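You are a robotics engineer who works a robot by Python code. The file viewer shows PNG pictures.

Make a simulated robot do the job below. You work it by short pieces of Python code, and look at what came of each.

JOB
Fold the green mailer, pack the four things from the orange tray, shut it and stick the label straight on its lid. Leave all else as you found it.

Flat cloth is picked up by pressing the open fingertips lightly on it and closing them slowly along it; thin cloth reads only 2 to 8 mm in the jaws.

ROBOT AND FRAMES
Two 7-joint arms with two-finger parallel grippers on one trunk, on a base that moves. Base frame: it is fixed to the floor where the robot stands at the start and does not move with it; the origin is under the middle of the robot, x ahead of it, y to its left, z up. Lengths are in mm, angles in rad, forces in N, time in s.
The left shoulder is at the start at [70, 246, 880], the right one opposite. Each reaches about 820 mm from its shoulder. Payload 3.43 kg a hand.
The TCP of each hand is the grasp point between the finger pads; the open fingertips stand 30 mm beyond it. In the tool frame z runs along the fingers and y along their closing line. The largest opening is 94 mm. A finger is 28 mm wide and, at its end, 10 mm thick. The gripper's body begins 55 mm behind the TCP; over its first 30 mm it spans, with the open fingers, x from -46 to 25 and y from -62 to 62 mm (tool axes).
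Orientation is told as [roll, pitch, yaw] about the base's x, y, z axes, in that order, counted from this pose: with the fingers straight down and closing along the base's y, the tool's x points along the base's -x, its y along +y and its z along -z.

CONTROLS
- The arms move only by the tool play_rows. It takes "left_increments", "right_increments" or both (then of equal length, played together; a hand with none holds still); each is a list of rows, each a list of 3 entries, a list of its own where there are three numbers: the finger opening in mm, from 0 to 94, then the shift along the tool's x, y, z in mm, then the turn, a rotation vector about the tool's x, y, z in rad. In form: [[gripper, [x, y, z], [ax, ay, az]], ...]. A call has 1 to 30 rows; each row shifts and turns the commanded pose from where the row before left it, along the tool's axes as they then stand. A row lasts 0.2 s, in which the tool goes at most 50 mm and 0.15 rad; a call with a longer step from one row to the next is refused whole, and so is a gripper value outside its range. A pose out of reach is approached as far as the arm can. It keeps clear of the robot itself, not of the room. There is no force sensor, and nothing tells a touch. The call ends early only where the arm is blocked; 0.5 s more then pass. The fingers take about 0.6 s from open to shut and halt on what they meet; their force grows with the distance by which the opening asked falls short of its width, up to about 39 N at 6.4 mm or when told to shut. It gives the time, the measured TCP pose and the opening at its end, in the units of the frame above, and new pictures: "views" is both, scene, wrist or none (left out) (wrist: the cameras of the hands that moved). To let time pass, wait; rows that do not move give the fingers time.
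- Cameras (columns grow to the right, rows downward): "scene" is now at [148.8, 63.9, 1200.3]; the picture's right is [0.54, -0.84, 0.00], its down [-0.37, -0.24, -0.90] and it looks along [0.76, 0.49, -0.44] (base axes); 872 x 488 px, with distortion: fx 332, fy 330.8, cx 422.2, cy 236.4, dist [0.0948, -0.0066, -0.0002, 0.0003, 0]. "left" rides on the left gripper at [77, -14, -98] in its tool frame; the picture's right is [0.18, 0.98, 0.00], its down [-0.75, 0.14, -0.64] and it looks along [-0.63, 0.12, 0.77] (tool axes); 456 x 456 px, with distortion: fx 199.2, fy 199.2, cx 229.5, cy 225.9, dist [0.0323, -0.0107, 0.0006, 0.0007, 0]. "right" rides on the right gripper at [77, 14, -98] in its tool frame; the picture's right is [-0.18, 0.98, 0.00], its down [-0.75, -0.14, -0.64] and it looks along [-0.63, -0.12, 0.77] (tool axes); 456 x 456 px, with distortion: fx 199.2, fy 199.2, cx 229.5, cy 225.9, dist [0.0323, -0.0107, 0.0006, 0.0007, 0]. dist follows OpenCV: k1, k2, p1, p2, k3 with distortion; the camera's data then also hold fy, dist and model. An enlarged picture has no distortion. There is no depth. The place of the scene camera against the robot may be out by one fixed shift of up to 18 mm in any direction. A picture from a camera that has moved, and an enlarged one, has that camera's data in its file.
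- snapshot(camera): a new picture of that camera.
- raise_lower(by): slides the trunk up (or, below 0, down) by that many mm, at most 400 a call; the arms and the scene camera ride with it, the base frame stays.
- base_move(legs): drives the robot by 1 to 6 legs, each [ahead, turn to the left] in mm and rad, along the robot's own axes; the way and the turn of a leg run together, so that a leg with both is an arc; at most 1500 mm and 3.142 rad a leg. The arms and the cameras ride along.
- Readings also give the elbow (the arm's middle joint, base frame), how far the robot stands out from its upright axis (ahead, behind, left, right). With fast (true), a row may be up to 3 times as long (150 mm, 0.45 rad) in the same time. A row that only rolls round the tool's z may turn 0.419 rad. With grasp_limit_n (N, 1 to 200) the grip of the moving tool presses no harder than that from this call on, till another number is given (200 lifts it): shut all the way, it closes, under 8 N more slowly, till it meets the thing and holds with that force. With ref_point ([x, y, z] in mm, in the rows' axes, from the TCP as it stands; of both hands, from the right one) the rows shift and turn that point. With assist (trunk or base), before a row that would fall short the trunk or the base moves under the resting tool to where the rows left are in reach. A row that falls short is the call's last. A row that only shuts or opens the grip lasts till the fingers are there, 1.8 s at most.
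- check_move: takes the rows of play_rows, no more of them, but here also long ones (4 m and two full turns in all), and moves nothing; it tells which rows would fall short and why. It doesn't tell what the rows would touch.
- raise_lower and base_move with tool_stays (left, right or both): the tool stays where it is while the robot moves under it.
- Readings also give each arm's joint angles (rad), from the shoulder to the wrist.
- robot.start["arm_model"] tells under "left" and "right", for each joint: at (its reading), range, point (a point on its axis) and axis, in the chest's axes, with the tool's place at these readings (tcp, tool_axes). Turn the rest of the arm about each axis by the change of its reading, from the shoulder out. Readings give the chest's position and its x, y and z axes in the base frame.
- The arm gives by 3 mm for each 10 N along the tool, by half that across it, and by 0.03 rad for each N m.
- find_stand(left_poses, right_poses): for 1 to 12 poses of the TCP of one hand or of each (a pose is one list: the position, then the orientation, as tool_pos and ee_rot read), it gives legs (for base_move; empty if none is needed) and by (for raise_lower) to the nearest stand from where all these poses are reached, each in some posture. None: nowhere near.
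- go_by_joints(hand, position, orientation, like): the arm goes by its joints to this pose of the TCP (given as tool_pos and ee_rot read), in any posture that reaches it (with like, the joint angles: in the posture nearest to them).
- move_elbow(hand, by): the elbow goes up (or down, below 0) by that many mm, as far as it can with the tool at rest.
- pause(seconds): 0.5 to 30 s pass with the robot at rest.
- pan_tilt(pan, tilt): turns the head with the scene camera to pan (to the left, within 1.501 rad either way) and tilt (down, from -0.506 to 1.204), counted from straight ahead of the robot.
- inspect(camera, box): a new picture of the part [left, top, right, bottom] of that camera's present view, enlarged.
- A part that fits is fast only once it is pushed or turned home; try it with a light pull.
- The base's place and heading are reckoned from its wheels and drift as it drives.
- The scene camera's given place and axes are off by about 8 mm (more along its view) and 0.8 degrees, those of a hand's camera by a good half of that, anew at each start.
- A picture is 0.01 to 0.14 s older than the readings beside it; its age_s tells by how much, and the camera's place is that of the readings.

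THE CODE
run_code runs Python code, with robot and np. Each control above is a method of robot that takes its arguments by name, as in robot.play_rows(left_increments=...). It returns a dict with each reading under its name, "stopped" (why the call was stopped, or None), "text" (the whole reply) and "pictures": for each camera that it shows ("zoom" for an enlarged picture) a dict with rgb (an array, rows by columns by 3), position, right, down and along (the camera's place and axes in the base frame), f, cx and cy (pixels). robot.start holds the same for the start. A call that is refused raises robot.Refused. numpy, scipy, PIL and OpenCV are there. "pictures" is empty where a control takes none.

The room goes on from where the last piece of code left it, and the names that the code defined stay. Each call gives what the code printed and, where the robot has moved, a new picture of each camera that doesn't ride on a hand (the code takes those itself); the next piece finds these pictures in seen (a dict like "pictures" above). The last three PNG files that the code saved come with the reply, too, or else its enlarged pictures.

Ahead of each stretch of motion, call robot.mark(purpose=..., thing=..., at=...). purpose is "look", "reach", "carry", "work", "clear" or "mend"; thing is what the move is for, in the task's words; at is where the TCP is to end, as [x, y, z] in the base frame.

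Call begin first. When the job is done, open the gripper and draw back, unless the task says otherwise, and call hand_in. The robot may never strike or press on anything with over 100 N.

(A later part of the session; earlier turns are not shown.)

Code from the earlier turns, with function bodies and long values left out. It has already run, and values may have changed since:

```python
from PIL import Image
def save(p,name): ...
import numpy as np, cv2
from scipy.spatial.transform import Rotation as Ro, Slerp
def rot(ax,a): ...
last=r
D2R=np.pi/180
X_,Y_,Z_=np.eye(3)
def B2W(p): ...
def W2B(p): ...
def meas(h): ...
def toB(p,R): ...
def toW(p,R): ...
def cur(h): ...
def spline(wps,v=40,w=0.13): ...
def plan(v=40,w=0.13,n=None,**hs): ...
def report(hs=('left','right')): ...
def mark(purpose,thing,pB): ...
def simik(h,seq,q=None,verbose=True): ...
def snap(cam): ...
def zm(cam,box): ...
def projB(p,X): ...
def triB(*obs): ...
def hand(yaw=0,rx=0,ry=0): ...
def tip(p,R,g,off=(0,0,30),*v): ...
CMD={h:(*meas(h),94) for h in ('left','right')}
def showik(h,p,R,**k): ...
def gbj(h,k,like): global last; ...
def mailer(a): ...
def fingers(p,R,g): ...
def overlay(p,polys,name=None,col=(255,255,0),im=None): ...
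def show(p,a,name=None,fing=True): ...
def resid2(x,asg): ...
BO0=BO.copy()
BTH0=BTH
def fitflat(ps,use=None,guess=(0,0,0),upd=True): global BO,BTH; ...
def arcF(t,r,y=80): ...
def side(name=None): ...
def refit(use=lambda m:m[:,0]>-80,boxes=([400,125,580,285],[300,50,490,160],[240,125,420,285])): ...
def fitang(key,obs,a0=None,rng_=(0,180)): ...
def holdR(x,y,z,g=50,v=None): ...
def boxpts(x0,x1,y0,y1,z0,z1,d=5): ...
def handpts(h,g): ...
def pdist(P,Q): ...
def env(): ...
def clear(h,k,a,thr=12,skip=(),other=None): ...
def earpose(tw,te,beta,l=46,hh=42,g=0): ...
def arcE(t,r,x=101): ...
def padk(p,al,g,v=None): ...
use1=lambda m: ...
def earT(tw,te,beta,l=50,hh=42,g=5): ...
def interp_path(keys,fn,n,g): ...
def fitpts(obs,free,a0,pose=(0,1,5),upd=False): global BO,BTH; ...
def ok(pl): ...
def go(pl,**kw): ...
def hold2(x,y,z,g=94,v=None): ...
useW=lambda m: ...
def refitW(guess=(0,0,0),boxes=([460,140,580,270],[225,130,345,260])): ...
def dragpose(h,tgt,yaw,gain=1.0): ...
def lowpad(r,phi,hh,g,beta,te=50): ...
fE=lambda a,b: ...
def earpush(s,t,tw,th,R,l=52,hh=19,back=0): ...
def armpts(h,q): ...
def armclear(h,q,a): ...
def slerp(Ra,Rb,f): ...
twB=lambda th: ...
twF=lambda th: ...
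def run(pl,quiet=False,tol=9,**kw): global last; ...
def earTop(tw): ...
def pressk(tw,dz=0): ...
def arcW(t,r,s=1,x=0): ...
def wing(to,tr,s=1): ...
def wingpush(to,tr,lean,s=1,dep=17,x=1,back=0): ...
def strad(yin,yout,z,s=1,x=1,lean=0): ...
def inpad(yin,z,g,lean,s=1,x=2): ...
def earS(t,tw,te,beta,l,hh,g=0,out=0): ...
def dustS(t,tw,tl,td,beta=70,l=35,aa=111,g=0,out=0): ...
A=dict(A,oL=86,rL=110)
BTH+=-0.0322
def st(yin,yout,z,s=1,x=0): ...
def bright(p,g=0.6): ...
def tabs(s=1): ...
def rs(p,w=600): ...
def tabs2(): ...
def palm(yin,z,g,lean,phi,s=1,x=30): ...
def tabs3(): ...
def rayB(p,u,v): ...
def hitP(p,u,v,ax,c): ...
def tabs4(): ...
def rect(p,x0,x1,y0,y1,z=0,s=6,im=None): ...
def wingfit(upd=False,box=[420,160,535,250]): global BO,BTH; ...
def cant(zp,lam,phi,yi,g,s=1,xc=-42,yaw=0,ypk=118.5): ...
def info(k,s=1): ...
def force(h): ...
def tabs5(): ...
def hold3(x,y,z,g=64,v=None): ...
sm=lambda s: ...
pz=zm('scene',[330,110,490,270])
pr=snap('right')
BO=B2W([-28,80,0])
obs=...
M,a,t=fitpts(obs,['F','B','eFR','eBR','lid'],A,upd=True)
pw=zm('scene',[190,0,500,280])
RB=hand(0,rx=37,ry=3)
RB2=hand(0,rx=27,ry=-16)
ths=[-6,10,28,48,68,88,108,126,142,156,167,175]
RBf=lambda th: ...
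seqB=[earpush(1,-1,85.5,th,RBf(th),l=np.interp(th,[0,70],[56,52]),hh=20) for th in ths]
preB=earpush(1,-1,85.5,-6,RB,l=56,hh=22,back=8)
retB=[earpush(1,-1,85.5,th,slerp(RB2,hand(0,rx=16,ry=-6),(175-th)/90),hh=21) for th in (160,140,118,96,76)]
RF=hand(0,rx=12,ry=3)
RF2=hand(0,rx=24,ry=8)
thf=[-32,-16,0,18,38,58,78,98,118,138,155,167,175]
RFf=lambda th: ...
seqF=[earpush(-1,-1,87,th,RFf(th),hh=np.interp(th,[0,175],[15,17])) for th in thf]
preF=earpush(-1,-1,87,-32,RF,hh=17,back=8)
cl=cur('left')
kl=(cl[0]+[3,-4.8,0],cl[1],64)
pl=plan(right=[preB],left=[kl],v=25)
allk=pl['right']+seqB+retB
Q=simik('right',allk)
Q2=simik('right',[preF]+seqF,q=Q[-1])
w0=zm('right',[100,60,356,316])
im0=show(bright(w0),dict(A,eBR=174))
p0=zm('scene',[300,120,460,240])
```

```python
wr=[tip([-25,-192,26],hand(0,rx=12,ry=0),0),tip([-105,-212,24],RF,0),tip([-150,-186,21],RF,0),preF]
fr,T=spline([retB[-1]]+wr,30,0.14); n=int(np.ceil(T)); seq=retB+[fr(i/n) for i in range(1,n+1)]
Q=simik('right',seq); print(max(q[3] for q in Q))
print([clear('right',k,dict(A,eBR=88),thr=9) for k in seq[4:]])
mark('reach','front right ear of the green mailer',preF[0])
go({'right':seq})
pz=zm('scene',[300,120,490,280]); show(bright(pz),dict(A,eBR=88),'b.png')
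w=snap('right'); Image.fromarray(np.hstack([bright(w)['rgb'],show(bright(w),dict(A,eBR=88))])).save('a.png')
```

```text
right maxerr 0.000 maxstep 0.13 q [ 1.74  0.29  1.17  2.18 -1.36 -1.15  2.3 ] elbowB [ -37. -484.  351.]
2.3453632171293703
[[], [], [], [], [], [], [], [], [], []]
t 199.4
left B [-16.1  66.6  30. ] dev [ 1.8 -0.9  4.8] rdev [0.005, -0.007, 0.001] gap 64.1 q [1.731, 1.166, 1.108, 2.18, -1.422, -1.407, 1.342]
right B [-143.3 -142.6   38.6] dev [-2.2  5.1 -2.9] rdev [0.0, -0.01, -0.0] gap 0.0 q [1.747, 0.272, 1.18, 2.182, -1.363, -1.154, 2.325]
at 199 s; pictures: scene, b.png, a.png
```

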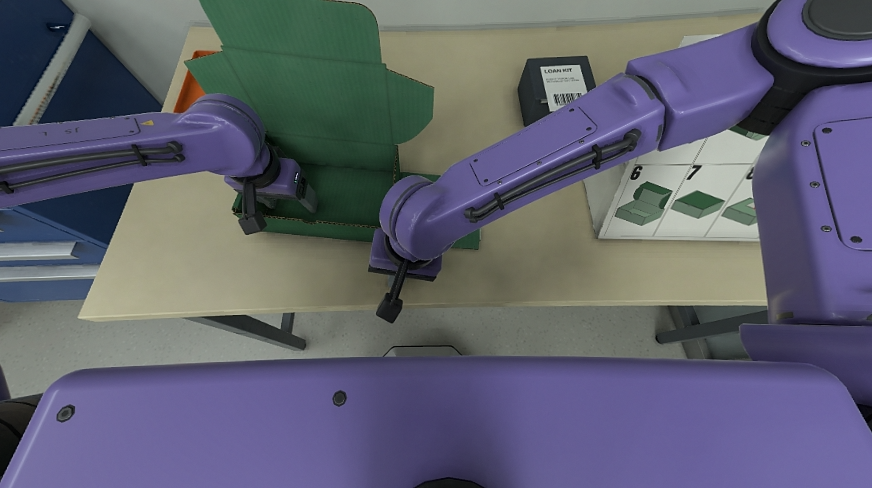

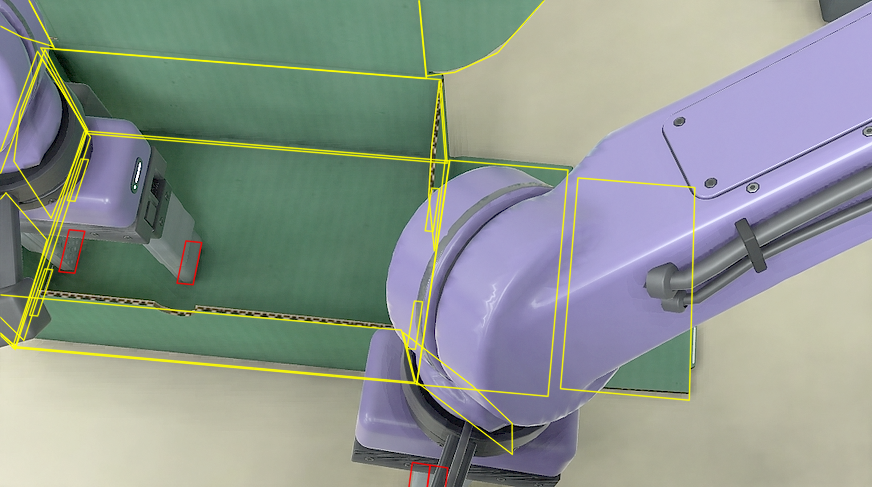

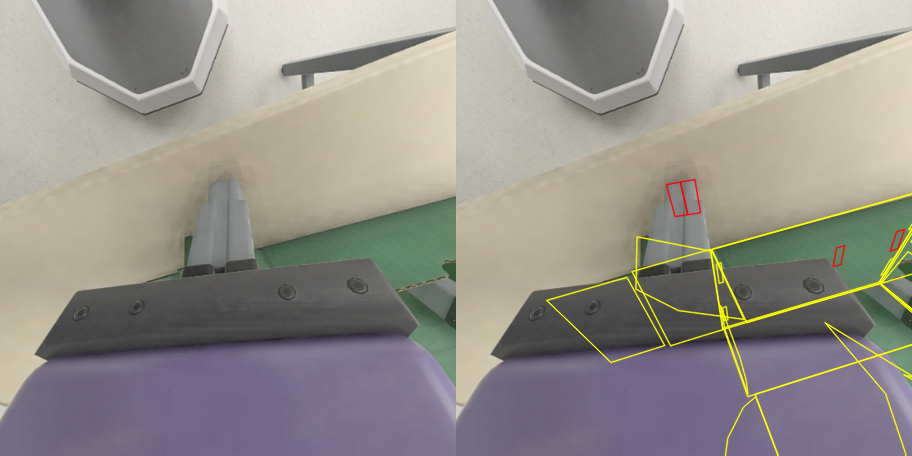

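```python
def psync(h): CMD[h]=(meas(h)[0],CMD[h][1],CMD[h][2])
psync('right'); BO=B2W([1.5,-0.7,0])
mark('work','front right ear of the green mailer',seqF[-1][0])
go({'right':seqF+[seqF[-1]]})
A.update(eBR=88)
w0=zm('right',[100,60,356,316]); Image.fromarray(np.hstack([bright(w0)['rgb'],show(bright(w0),dict(A,eFR=174))])).save('a.png')
p0=zm('scene',[300,150,460,270]); show(bright(p0),dict(A,eFR=174),'b.png')
```

```text
t 202.5
left B [-17.6  67.2  30. ] dev [ 1.7 -1.   4.8] rdev [0.005, -0.005, 0.001] gap 64.1 q [1.73, 1.166, 1.108, 2.178, -1.426, -1.405, 1.342]
right B [-51.8 -86.4  45.4] dev [ 4.  -5.3  1.7] rdev [-0.003, -0.012, -0.006] gap 0.0 q [1.581, 0.3, 1.295, 1.833, -1.229, -1.033, 1.836]
at 203 s; pictures: scene, a.png, b.png
```

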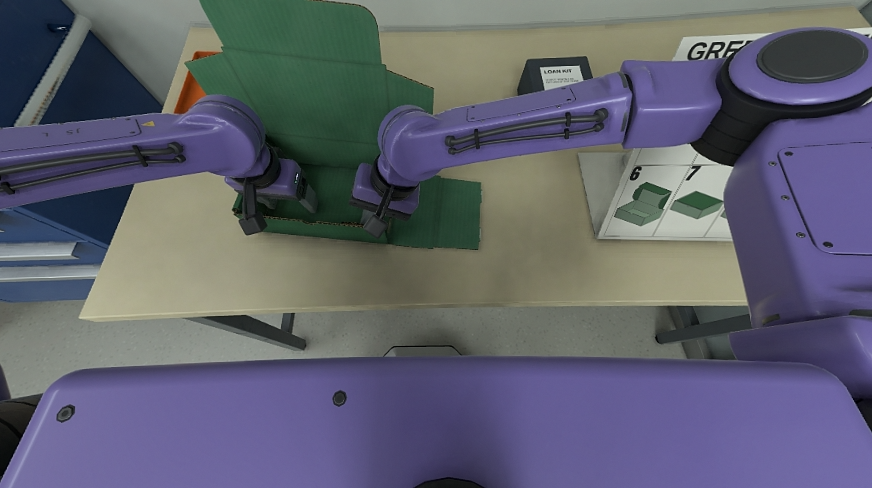

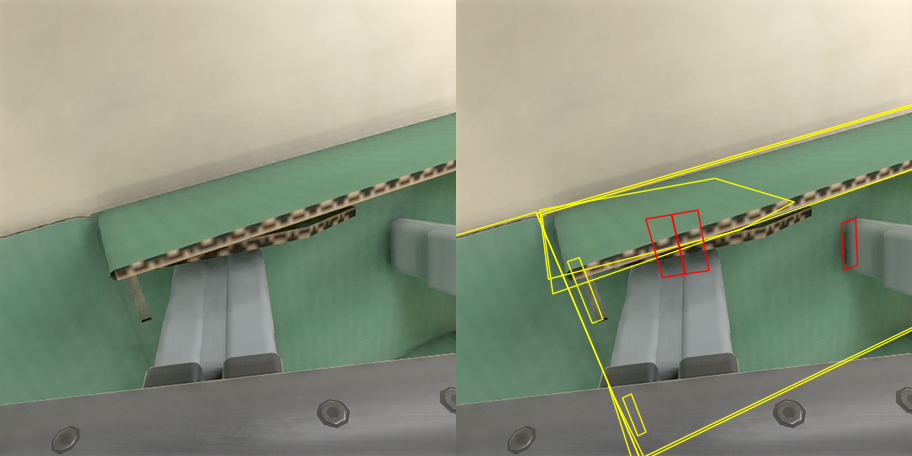

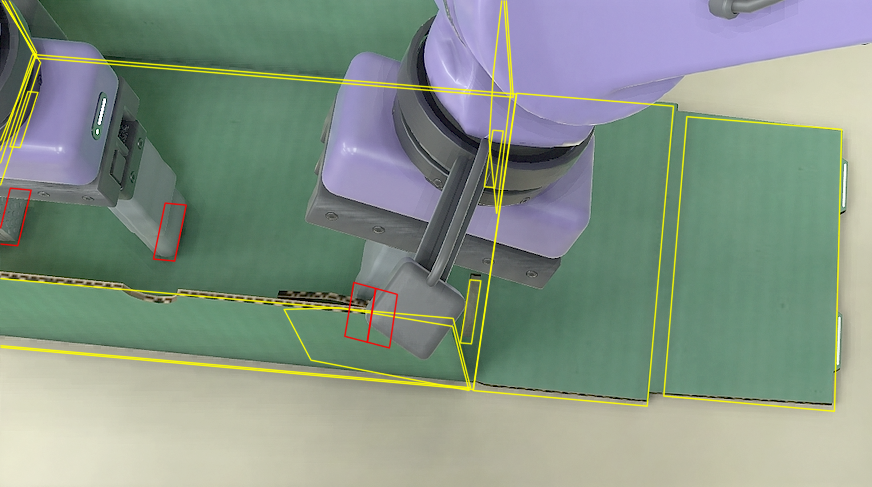

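```python
CMD['right']=(CMD['right'][0]+rot(Z_,BTH)@[2.2,-5.1,2.9],CMD['right'][1],0)
RER=hand(0,rx=3.2); PADr=(0,-47,30)
retF=[seqF[-1]]+[earpush(-1,-1,87,th,slerp(RF2,hand(0,rx=12,ry=3),(175-th)/90),hh=18) for th in (160,140,118,96,76)]
wr=[tip([-8,-190,20],hand(0,rx=7),40),tip([0,-288,14],RER,94,PADr),tip([0,-288,8],RER,94,PADr,8)]
fr,T=spline([retF[-1]]+wr,18,0.14); n=int(np.ceil(T)); seq=retF+[fr(i/n) for i in range(1,n+1)]
A.update(eFR=88)
Q=simik('right',seq); print([clear('right',k,A,thr=8) for k in seq[5:]],[armclear('right',q,A) for q in Q[-3:]])
mark('reach','right side wall of the green mailer',seq[-1][0])
go({'right':seq})
pz=zm('scene',[340,130,520,280]); show(bright(pz),A,'b.png')
w=zm('right',[60,30,330,300]); Image.fromarray(np.hstack([bright(w)['rgb'],show(bright(w),A)])).save('a.png')
```

```text
right maxerr 0.001 maxstep 0.07 q [ 1.79  0.56  1.11  1.99 -1.15 -1.34  1.86] elbowB [ -57. -560.  354.]
[[], [], [], [], [], [], [], []] [('dR', 75), ('dR', 77), ('dR', 75)]
t 205.6
left B [-17.7  67.1  30. ] dev [ 1.6 -1.1  4.8] rdev [0.001, -0.008, -0.004] gap 64.1 q [1.728, 1.166, 1.108, 2.178, -1.428, -1.403, 1.339]
right B [  -3.5 -241.2   38.8] dev [-3.5  1.6 -1.8] rdev [0.0, -0.007, -0.003] gap 91.9 q [1.791, 0.552, 1.101, 1.997, -1.168, -1.318, 1.873]
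at 206 s; pictures: scene, b.png, a.png
```

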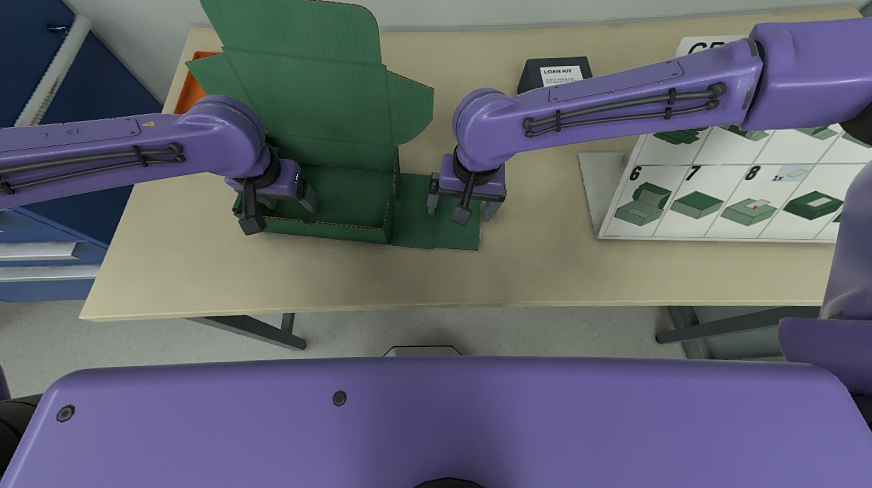

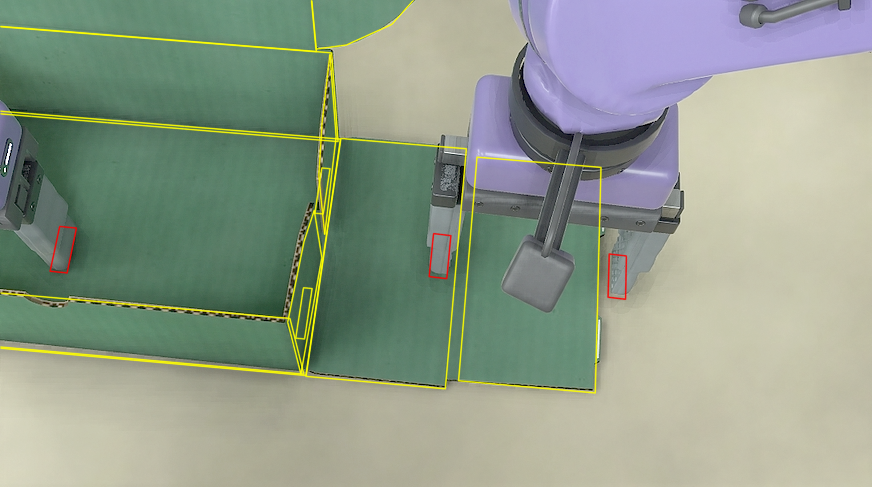

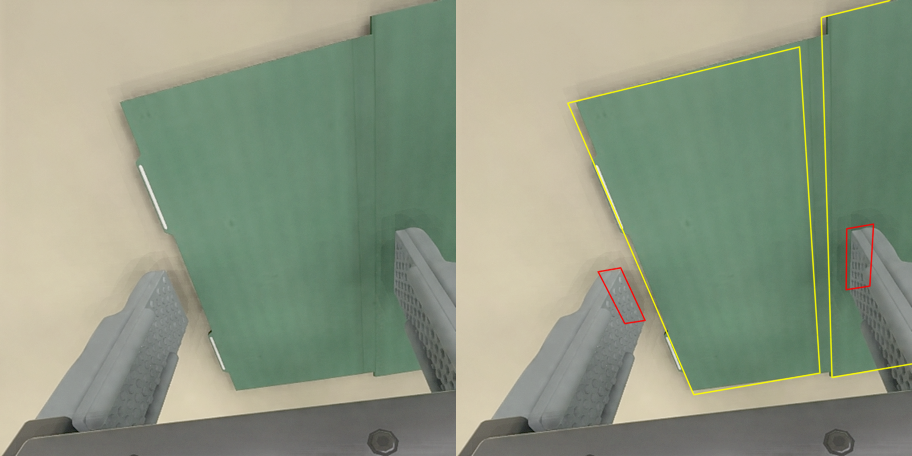

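```python
psync('right')
o2=np.array([0,2.0,0])
seq=plan(right=[tip([1,-283,-4.4],RER,94,PADr,7),tip([1,-274.5,-4.3],RER,94,PADr,4)],v=20)['right']
arc=[tip(arcW(t,r,-1,1)+o2,RER,94,PADr) for t,r in ((2,68.3),(5,68),(10,67.7),(17,67.5),(25,67.5),(34,67.7),(43,68),(52,68.5),(60,69))]
mark('work','right side wall of the green mailer',arc[-1][0])
go({'right':seq+arc},tol=8)
s1=zm('right',[76,60,256,240]); Image.fromarray(np.hstack([bright(s1)['rgb'],show(bright(s1),dict(A,rR=60))])).save('a.png')
p=zm('scene',[360,140,520,270]); show(bright(p),dict(A,rR=60),'b.png');
```

```text
t 208.7
left B [-18.   67.8  30.4] dev [ 1.4 -0.4  5.2] rdev [0.001, -0.014, -0.003] gap 64.0 q [1.723, 1.166, 1.107, 2.173, -1.44, -1.395, 1.339]
right B [   4.3 -199.    93.4] dev [ 3.3 -3.7  3.5] rdev [-0.025, -0.01, -0.001] gap 92.9 q [1.862, 0.412, 1.194, 1.89, -0.977, -1.449, 1.922]
at 209 s; pictures: scene, a.png, b.png
```

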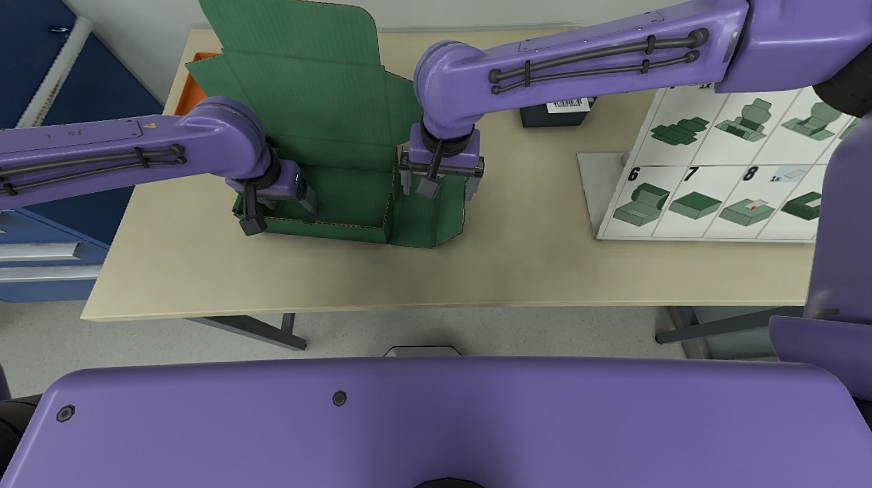

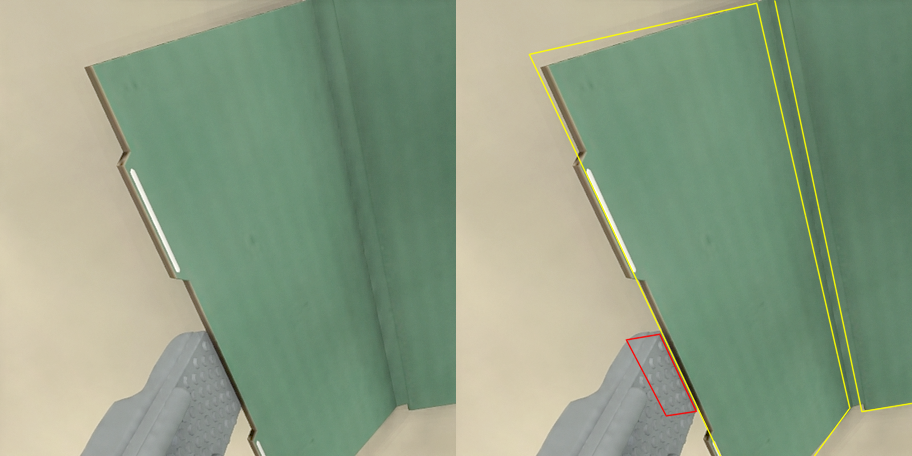

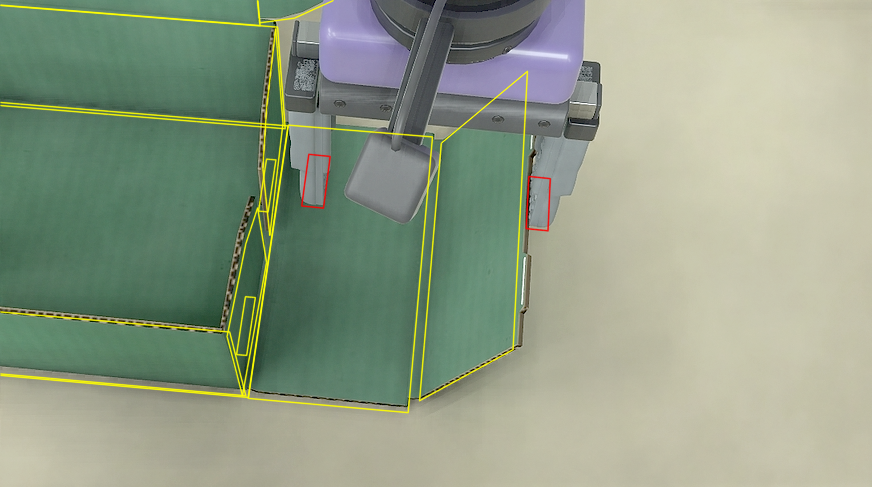

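```python
CMD['right']=(CMD['right'][0]+rot(Z_,BTH)@[3.5,-1.6,1.8],CMD['right'][1],94)
o2=np.array([0,1.5,0])
def wpR(to,tr,lean,g=0,back=0,dep=17):
    s=-1; c2,d=wing(to,tr,s); R=hand(0,rx=-lean*s); E=c2+72.4*d+[1,s*back,0]+o2
    P=E-dep*(d if to+tr>90-lean else -R[:,2])
    return tip(P,R,g,(0,-s*(g/2+10),30))
RVr=hand(0,rx=8)
pre=wpR(0,17,12,back=7)
wr=[tip([1,-254,60],RER,94,PADr,14),tip([1,-262,58],slerp(RER,RVr,0.5),45),tip([1,-289,50],RVr,0),tip([1,-295,26],RVr,0),pre]
pl=plan(right=wr,v=22); print([clear('right',k,dict(A,rR=20),thr=5) for k in pl['right']],pre[0]+pre[1][:,2]*30)
mark('reach','right side wall of the green mailer',pre[0])
go({'right':pl['right'][:-1]})
r_=robot.snapshot(camera='right'); print([k for k in r_.keys()])
s1=zm('right',[90,60,330,300]); Image.fromarray(np.hstack([bright(s1)['rgb'],show(bright(s1),dict(A,rR=17))])).save('a.png')
p=zm('scene',[360,140,520,270]); show(bright(p),dict(A,rR=17),'b.png');
```

```text
[[], [], [], [], [], [], [], ['f+/table 4', 'f+/iR 5', 'f-/table 2']] [   1.   -289.25    1.22]
t 210.7
left B [-18.   67.9  30.4] dev [ 1.4 -0.3  5.2] rdev [-0.001, -0.011, -0.003] gap 64.0 q [1.721, 1.164, 1.105, 2.175, -1.44, -1.395, 1.339]
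right B [  -0.1 -296.7   46.8] dev [-1.1  2.4 -3.1] rdev [-0.001, -0.007, -0.003] gap 0.0 q [1.78, 0.831, 1.105, 2.129, -1.234, -1.274, 1.726]
['stopped', 'text', 'taken', 'pictures']
at 211 s; pictures: scene, a.png, b.png
```

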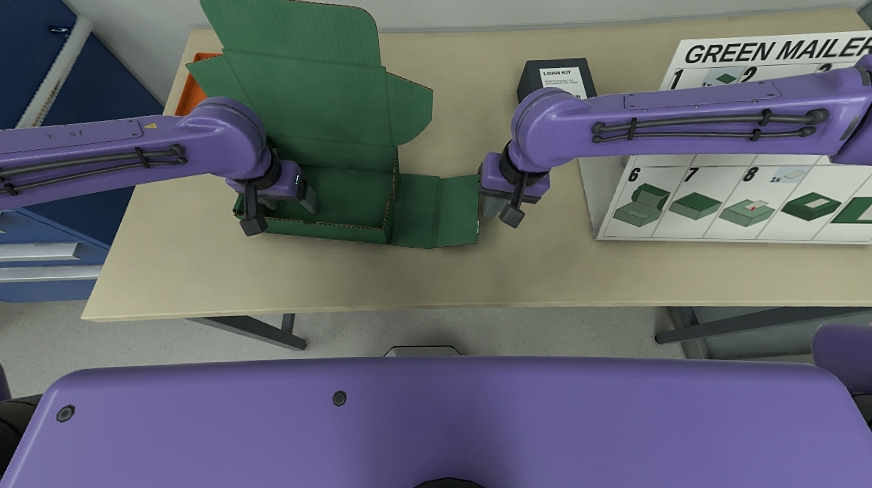

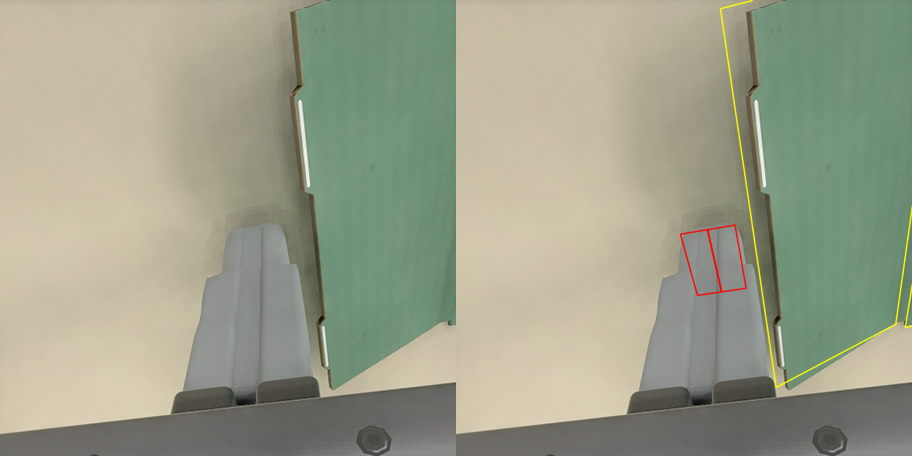

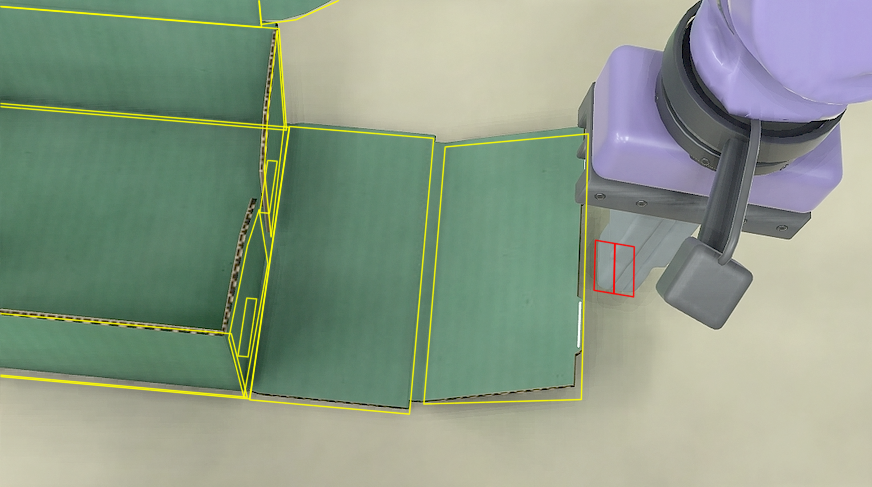

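```python
def settled(h):
    p=robot.snapshot(camera=h)['pictures'][h]; s=-1 if h=='left' else 1
    Rc=np.stack([p['right'],p['down'],p['along']],1)
    if h not in RCAM:
        p0=robot.start['pictures'].get(h)
        ct=np.array([[-0.18*s,0.98,0],[-0.75,-0.14*s,-0.64],[-0.63,-0.12*s,0.77]]).T
        U,_,Vt=np.linalg.svd(ct); RCAM[h]=U@Vt
    R=Rc@RCAM[h].T; return toB(np.array(p['position'])-R@[77,14*s,-98],R)
RCAM={}
for h in ('left','right'):
    p,R=settled(h); print(h,p.round(1),toB(*meas(h))[0].round(1),cur(h)[0].round(1),Ro.from_matrix(R@toB(*meas(h))[1].T).as_rotvec().round(3))
WPr=[(0,20,12,0,15),(1,27,12,0,16),(3,34,12,0,17),(10,46,12,0,17),(22,58,12,12,17),(36,67,12,28,17),(50,74,10,45,17),(63,79,7,62,17),(74,83,4,78,17),(83,85,0,92,17),(89,86,-3,94,17),(89,86,-3,94,17)]
seqW=[wpR(to,tr,le,g,0,dep) for to,tr,le,g,dep in WPr]; pre=wpR(0,20,12,back=6,dep=13)
Q=simik('right',[pre]+seqW)[1:]
for w_,k,q in zip(WPr,seqW,Q): print(w_,k[0].round(0),clear('right',k,dict(A,oR=w_[0],rR=w_[1]),thr=10,skip=('f/iR',),other=cur('left')),armclear('right',q,A))
print(np.round([np.linalg.norm(a[0]-b[0]) for a,b in zip(seqW,seqW[1:])]))
```

```text
left [-17.2  66.   32. ] [-18.   67.9  30.4] [-19.4  68.3  25.2] [ 0. -0.  0.]
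right [  -0.7 -295.9   47.9] [  -0.1 -296.7   46.8] [   1.  -299.    49.8] [-0. -0. -0.]
right maxerr 0.001 maxstep 0.12 q [ 1.92  0.09  1.22  1.6  -0.76 -1.56  1.96] elbowB [ -49. -426.  404.]
(0, 20, 12, 0, 15) [   1. -288.   36.] ['f+/table 10', 'f-/table 8'] ('board', 84)
(1, 27, 12, 0, 16) [   1. -283.   47.] [] ('board', 89)
(3, 34, 12, 0, 17) [   1. -277.   59.] [] ('board', 94)
(10, 46, 12, 0, 17) [   1. -258.   87.] [] ('board', 109)
(22, 58, 12, 12, 17) [   1. -231.  115.] [] ('dR', 118)
(36, 67, 12, 28, 17) [   1. -205.  131.] [] ('dR', 117)
(50, 74, 10, 45, 17) [   1. -178.  137.] [] ('T', 101)
(63, 79, 7, 62, 17) [   1. -156.  136.] [] ('T', 80)
(74, 83, 4, 78, 17) [   1. -139.  131.] [] ('T', 65)
(83, 85, 0, 92, 17) [   1. -127.  126.] [] ('T', 55)
(89, 86, -3, 94, 17) [   1. -117.  122.] [] ('T', 50)
(89, 86, -3, 94, 17) [   1. -117.  122.] [] ('T', 50)
[11. 14. 34. 39. 30. 27. 23. 18. 13. 11.  0.]
at 211 s; pictures: none, as the robot has not moved
```

```python
mark('work','right side wall of the green mailer',seqW[-1][0])
go({'right':[pre]+seqW},tol=8)
A.update(oR=88,rR=87)
s1=zm('right',[86,40,326,280]); Image.fromarray(np.hstack([bright(s1)['rgb'],show(bright(s1),A)])).save('a.png')
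p=zm('scene',[320,130,480,270]); show(bright(p),A,'b.png'); w=snap('left'); Image.fromarray(rs(w,700)).save('c.png')
```

```text
t 213.6
left B [-17.9  67.8  30.4] dev [ 1.5 -0.4  5.2] rdev [-0.001, -0.009, -0.002] gap 64.0 q [1.728, 1.166, 1.108, 2.178, -1.429, -1.401, 1.342]
right B [  -1.7 -114.4  120.4] dev [-2.7  2.3 -2. ] rdev [0.006, -0.006, -0.007] gap 92.0 q [1.92, 0.093, 1.225, 1.614, -0.77, -1.559, 1.979]
at 214 s; pictures: scene, a.png, b.png, c.png
```

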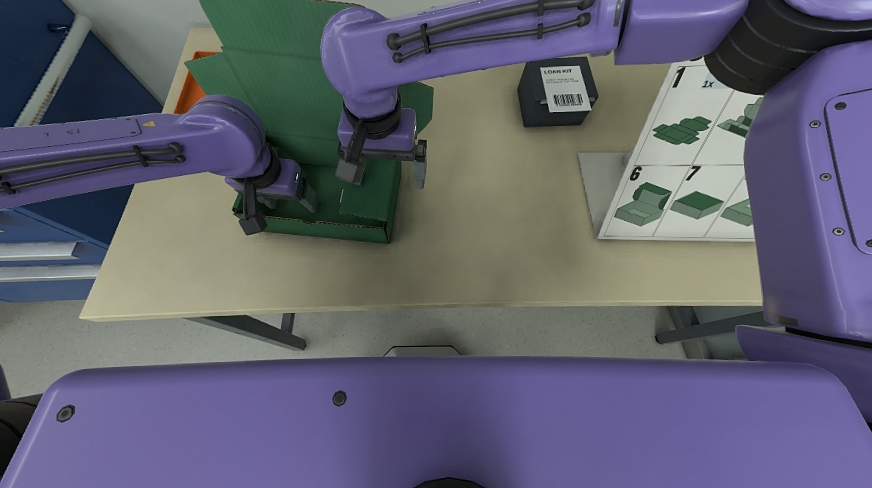

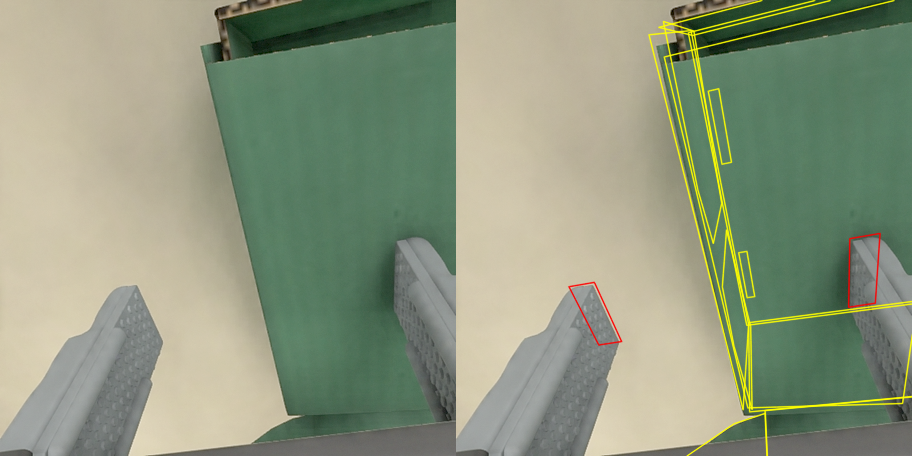

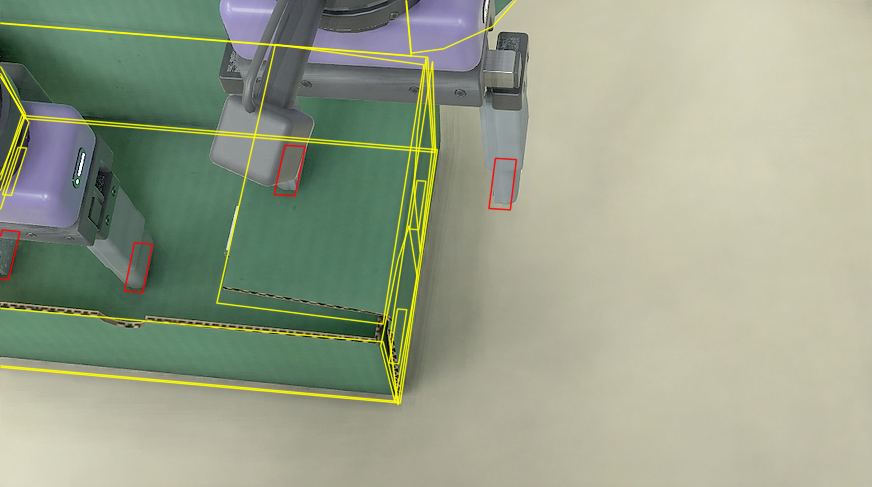

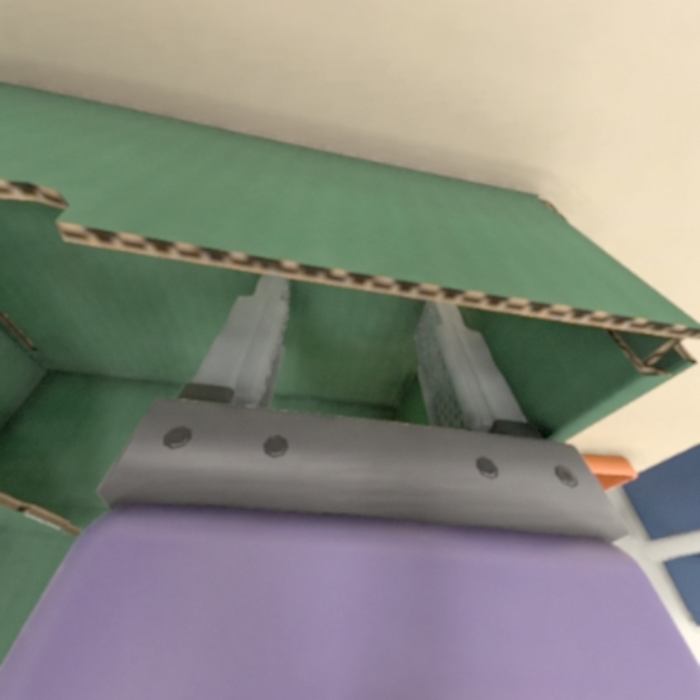

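```python
def roll(yi,zi,yo,lam,phi,xt,s=-1,g=None):
    R=hand(0,rx=lam*s,ry=-phi); L=lam*D2R
    if g is None: g=(yo-yi)*np.cos(L)+(76-zi)*np.sin(L)+(2.5 if zi<52 else 0)
    g=min(g,94); return (np.array([xt,s*yi,zi])-R@[12*min(phi/8,1),-s*g/2,29.5],R,g)
RS=[(71.5,81,0,3,0,2,-1,94),(72,73.5,0,3,0,2,-1,94),(73.5,65.5,0,3,0,2,-1,88),(76.5,58,146,3,1,1),(81,51,135,3,3,-1),(86.5,45,128.5,4,6,-3),(92.5,39,125.5,6,10,-2),(98,33,124.5,9,15,2),(103,27,124,12,20,6),(107.5,22,124,15,26,11),(111,18,123.8,17,31,15),(113.4,15.2,123.3,18,34,18)]
seqR=[roll(*r) for r in RS]
Q=simik('right',seqR)
for r,k,q in zip(RS,seqR,Q):
    pe=k[0]+k[1]@[25,0,-55]; E=pe+k[1][:,1]*(-116-pe[1])/k[1][1,1]
    print(k[0].round(0),round(k[2],1),'palm',E.round(1),[c for c in clear('right',k,dict(A,oR=90,rR=180),thr=9,other=cur('left')) if not any(w in c for w in ('/iR','/oR','/eFR','/eBR'))],armclear('right',q,A))
print(ok({'right':seqR}))
```

```text
right maxerr 0.001 maxstep 0.07 q [ 2.   -0.26  0.95  1.68 -1.21 -1.55  2.37] elbowB [ -80. -331.  410.]
[   2. -117.  113.] 94 palm [ -23.  -116.   167.9] [] ('T', 48)
[   2. -117.  105.] 94 palm [ -23.  -116.   160.4] [] ('T', 47)
[   2. -116.   97.] 88 palm [ -23.  -116.   152.3] [] ('T', 46)
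[   2. -110.   89.] 70.3 palm [ -24.  -116.   144.3] [] ('T', 49)
[   2. -108.   82.] 57.7 palm [ -25.9 -116.   136.3] [] ('T', 55)
[   3. -108.   77.] 46.6 palm [ -27.7 -116.   129.6] [] ('T', 64)
[   5. -109.   72.] 39.2 palm [ -29.5 -116.   122.9] [] ('T', 75)
[   6. -111.   67.] 35.4 palm [ -32.4 -116.   115.1] [] ('T', 89)
[   7. -113.   62.] 33.2 palm [ -35.1 -116.   106.4] ['otherhand 20'] ('T', 103)
[   9. -115.   57.] 32.4 palm [ -37.7 -116.    97. ] ['otherhand 17'] ('lid', 119)
[  10. -117.   53.] 31.7 palm [ -39.7 -116.    88.3] ['cam/F 6', 'otherhand 20'] ('lid', 131)
[  11. -118.   50.] 30.7 palm [ -40.  -116.    82.1] ['cam/F 5', 'otherhand 23'] ('lid', 137)
True
at 214 s; pictures: scene
```

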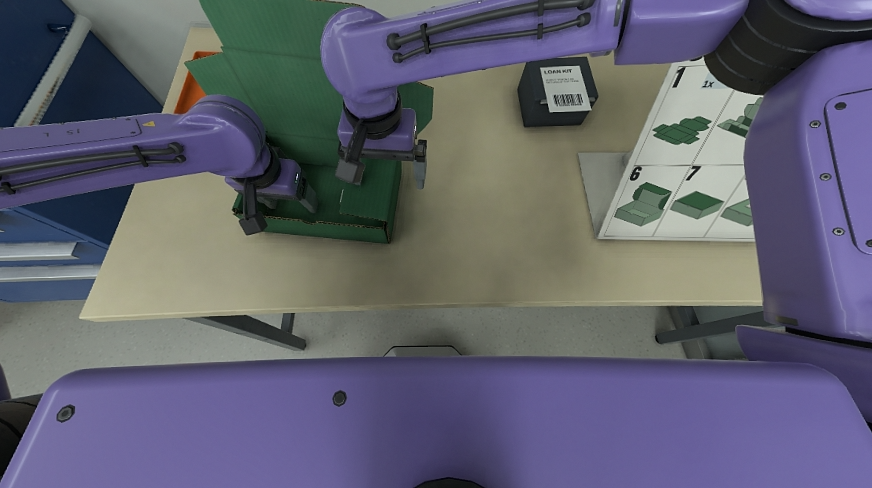

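```python
RS[7]=RS[7]+(-1,35.2); RS[8]=RS[8]+(-1,35.2); RS[9]=RS[9]+(-1,31.2); RS[10]=RS[10]+(-1,31.2); RS[11]=RS[11]+(-1,31.2)
seqR=[roll(*r) for r in RS]
mark('work','right side wall of the green mailer',seqR[-1][0])
go({'right':seqR[:4]},tol=7)
A.update(oR=88,rR=118)
s1=zm('right',[86,20,326,260]); Image.fromarray(np.hstack([bright(s1)['rgb'],show(bright(s1),A)])).save('a.png')
p=zm('scene',[320,150,440,255]); save(bright(p),'b.png')
```

```text
t 215.0
left B [-17.9  67.8  30.4] dev [ 1.5 -0.4  5.2] rdev [-0.001, -0.009, -0.002] gap 64.0 q [1.73, 1.166, 1.108, 2.178, -1.428, -1.403, 1.34]
right B [   0.1 -107.3   87.4] dev [-1.9  2.8 -2. ] rdev [0.0, -0.007, -0.002] gap 69.7 q [1.864, 0.049, 1.19, 1.587, -0.852, -1.508, 1.981]
at 215 s; pictures: scene, a.png, b.png
```

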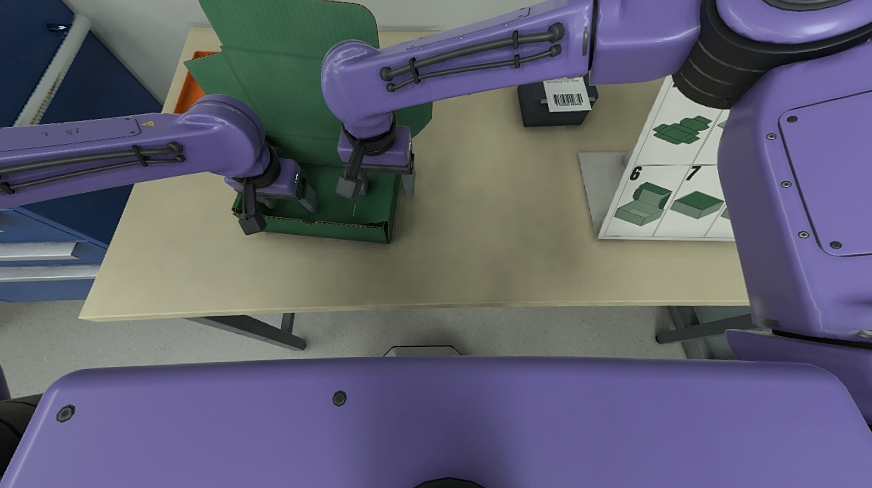

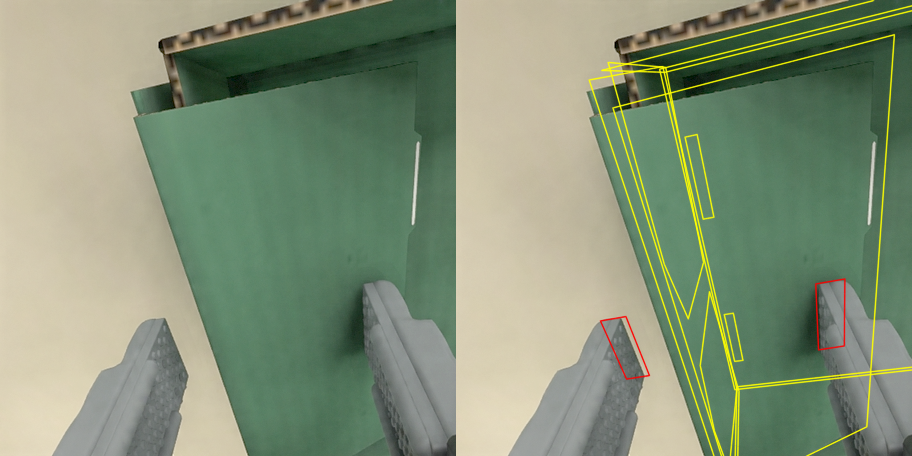

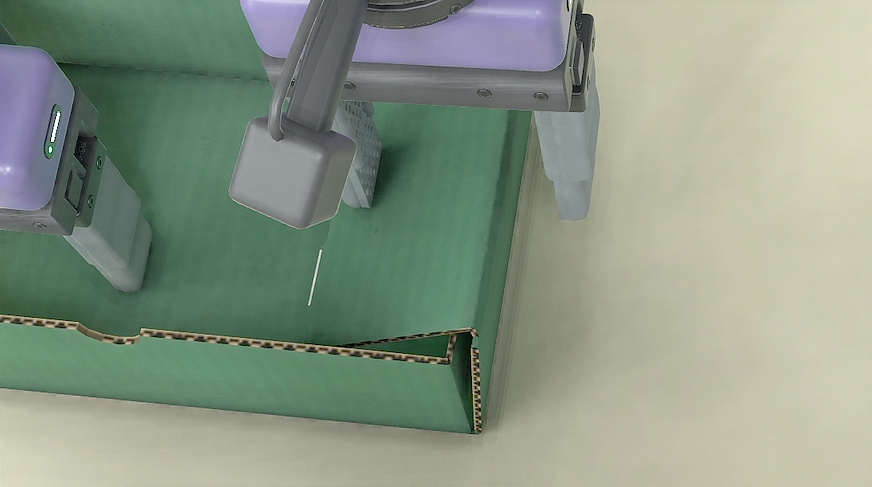

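```python
seq=[(k[0]+[0,-0.9,0],k[1],k[2]) for k in seqR[4:]]
go({'right':seq+[seq[-1]]},tol=9); print(force('right'))
A.update(oR=90,rR=180)
def infoR():
    p,R=toB(*meas('right')); g=last['right_finger_gap']; s=-1
    ct=p+R@[12,-s*g/2,29]; n=R[:,1]*s; po=p+n*(g/2-2.5); yo=(n@po-n[2]*76-n[0]*-10)/n[1]
    pe=p+R@[25,0,-55]; E=pe+R[:,1]*(-116-pe[1])/R[1,1]; print('inner tip',ct.round(1),'outer %.1f'%yo,'palm',E.round(1))
infoR()
def tabsR():
    p=zm('scene',[345,165,415,250]); save(bright(p),'a.png')
    uv=projB(snap('left'),[[-40,-114,0],[40,-114,0]]); print(uv.round(0))
    w=zm('left',[0,170,120,290]); e=zm('right',[60,180,240,360]); Image.fromarray(np.hstack([bright(w)['rgb'],bright(e)['rgb']])).save('b.png')
tabsR()
```

```text
t 217.8
left B [-17.   68.3  32.5] dev [2.4 0.  7.3] rdev [-0.001, -0.011, 0.0] gap 63.7 q [1.73, 1.164, 1.108, 2.178, -1.429, -1.401, 1.346]
right B [  10.4 -116.6   49.3] dev [-1.   2.9 -0.4] rdev [0.004, -0.005, -0.005] gap 31.5 q [1.976, -0.255, 0.96, 1.669, -1.222, -1.585, 2.382]
(array([-5., 18., -5.]), 20)
inner tip [  16.9 -111.1   15.2] outer -121.9 palm [ -41.2 -116.    82.1]
[[-79. 111.]
 [  9. 211.]]
at 218 s; pictures: scene, a.png, b.png
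```

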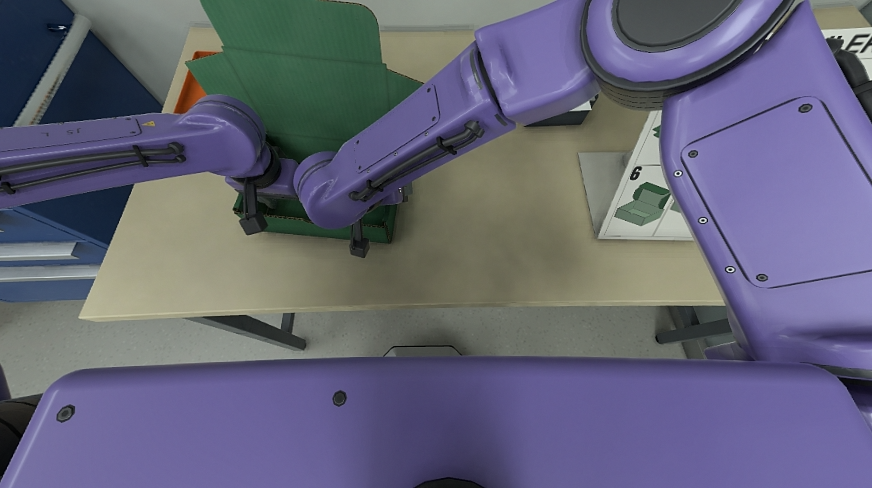

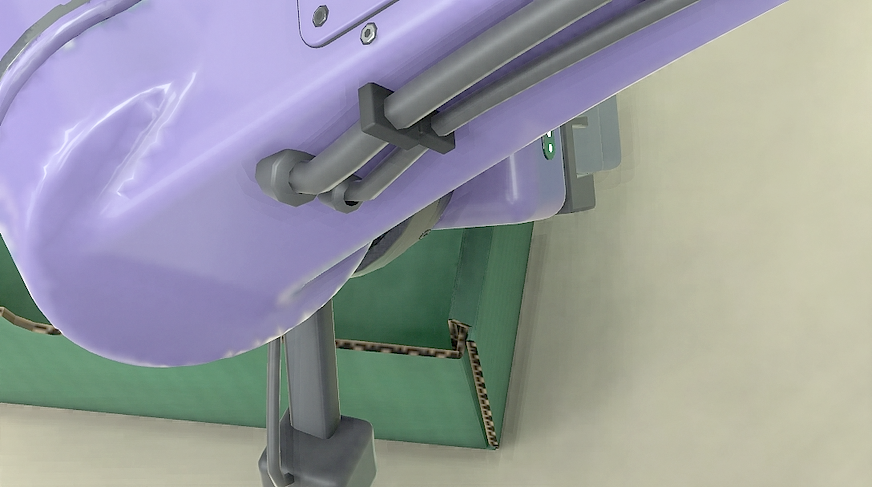

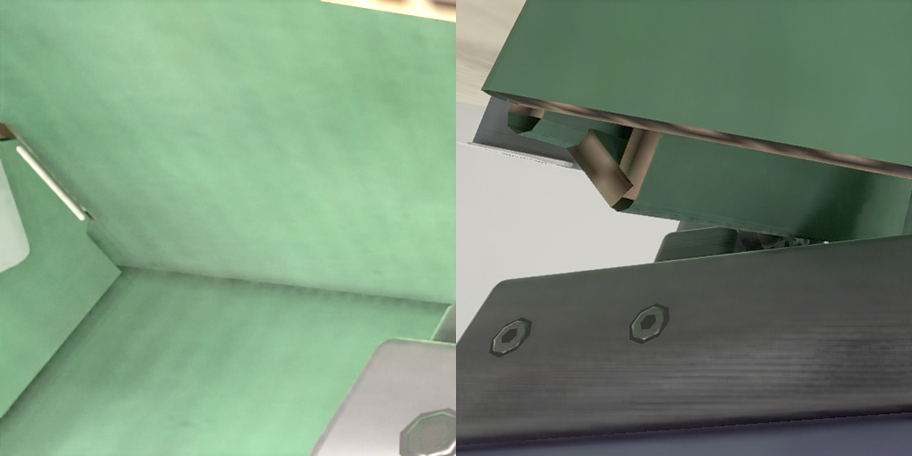

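```python
def tabsR():
    w=zm('left',[0,195,40,245]); e=zm('right',[60,200,180,320]); Image.fromarray(rs(w,800)).save('a.png'); Image.fromarray(rs(e,600)).save('b.png'); return w
w=tabsR(); print(W2B(w['position']),w['f'],last['chest position'])
for h in ('left','right'): print(settled(h)[0])
```

```text
[-110.24   51.65  116.98] 1849.6 [288.6, 375.2, 1174.3]
[-18.19  66.67  31.  ]
[  11.46 -116.44   48.76]
at 218 s; pictures: a.png, b.png
```

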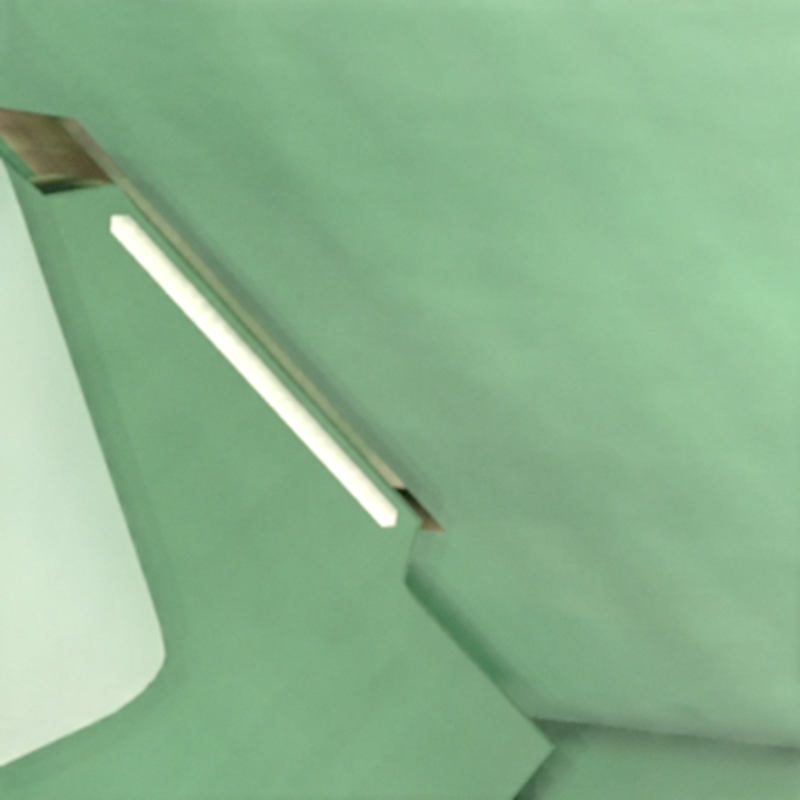

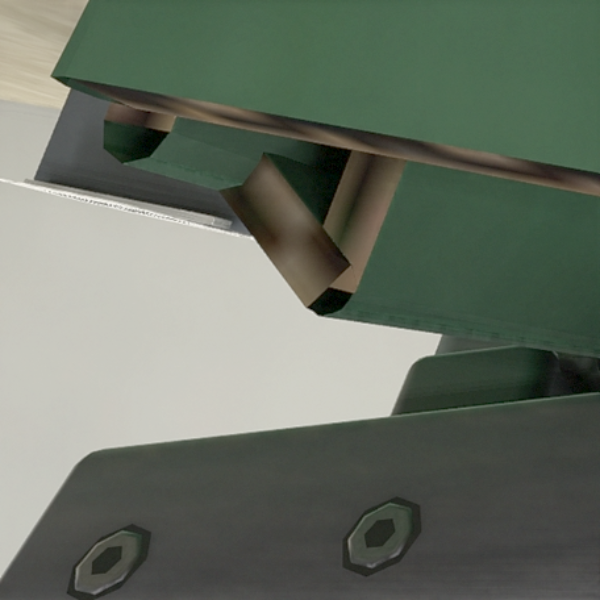

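```python
def rk(yi,zi,g,d=(0,0,0)): 
    k=roll(yi,zi,0,18,34,18,-1,g); return (k[0]+np.array(d,float),k[1],g)
seq=[rk(115.4,14,31.2),rk(115.7,12,31.2),rk(115.7,9.5,31.2,(0.3,-.2,-1)),rk(115.7,8.5,34.4,(0.9,-.5,-4)),rk(115.7,8,34.4,(1.7,-.9,-7.5)),rk(115.7,8,34.4,(2.4,-1.2,-10.5)),rk(115.7,8,34.4,(2.4,-1.2,-10.5))]
mark('work','green mailer: press right side wall top down',seq[-1][0])
go({'right':seq},tol=20); infoR(); print(force('right')); w=tabsR()
```

```text
t 219.2
left B [-17.2  68.2  32.6] dev [ 2.2 -0.1  7.4] rdev [-0.0, -0.018, 0.0] gap 63.7 q [1.724, 1.162, 1.108, 2.176, -1.44, -1.395, 1.344]
right B [  10.5 -118.6   41.2] dev [-3.3  5.1  8.7] rdev [0.003, 0.018, -0.008] gap 34.8 q [1.962, -0.253, 0.951, 1.658, -1.22, -1.566, 2.36]
inner tip [  16.3 -111.5    6.5] outer -123.0 palm [ -40.3 -116.    74.6]
(array([-4., 25., 31.]), 40)
at 219 s; pictures: scene, a.png, b.png
```

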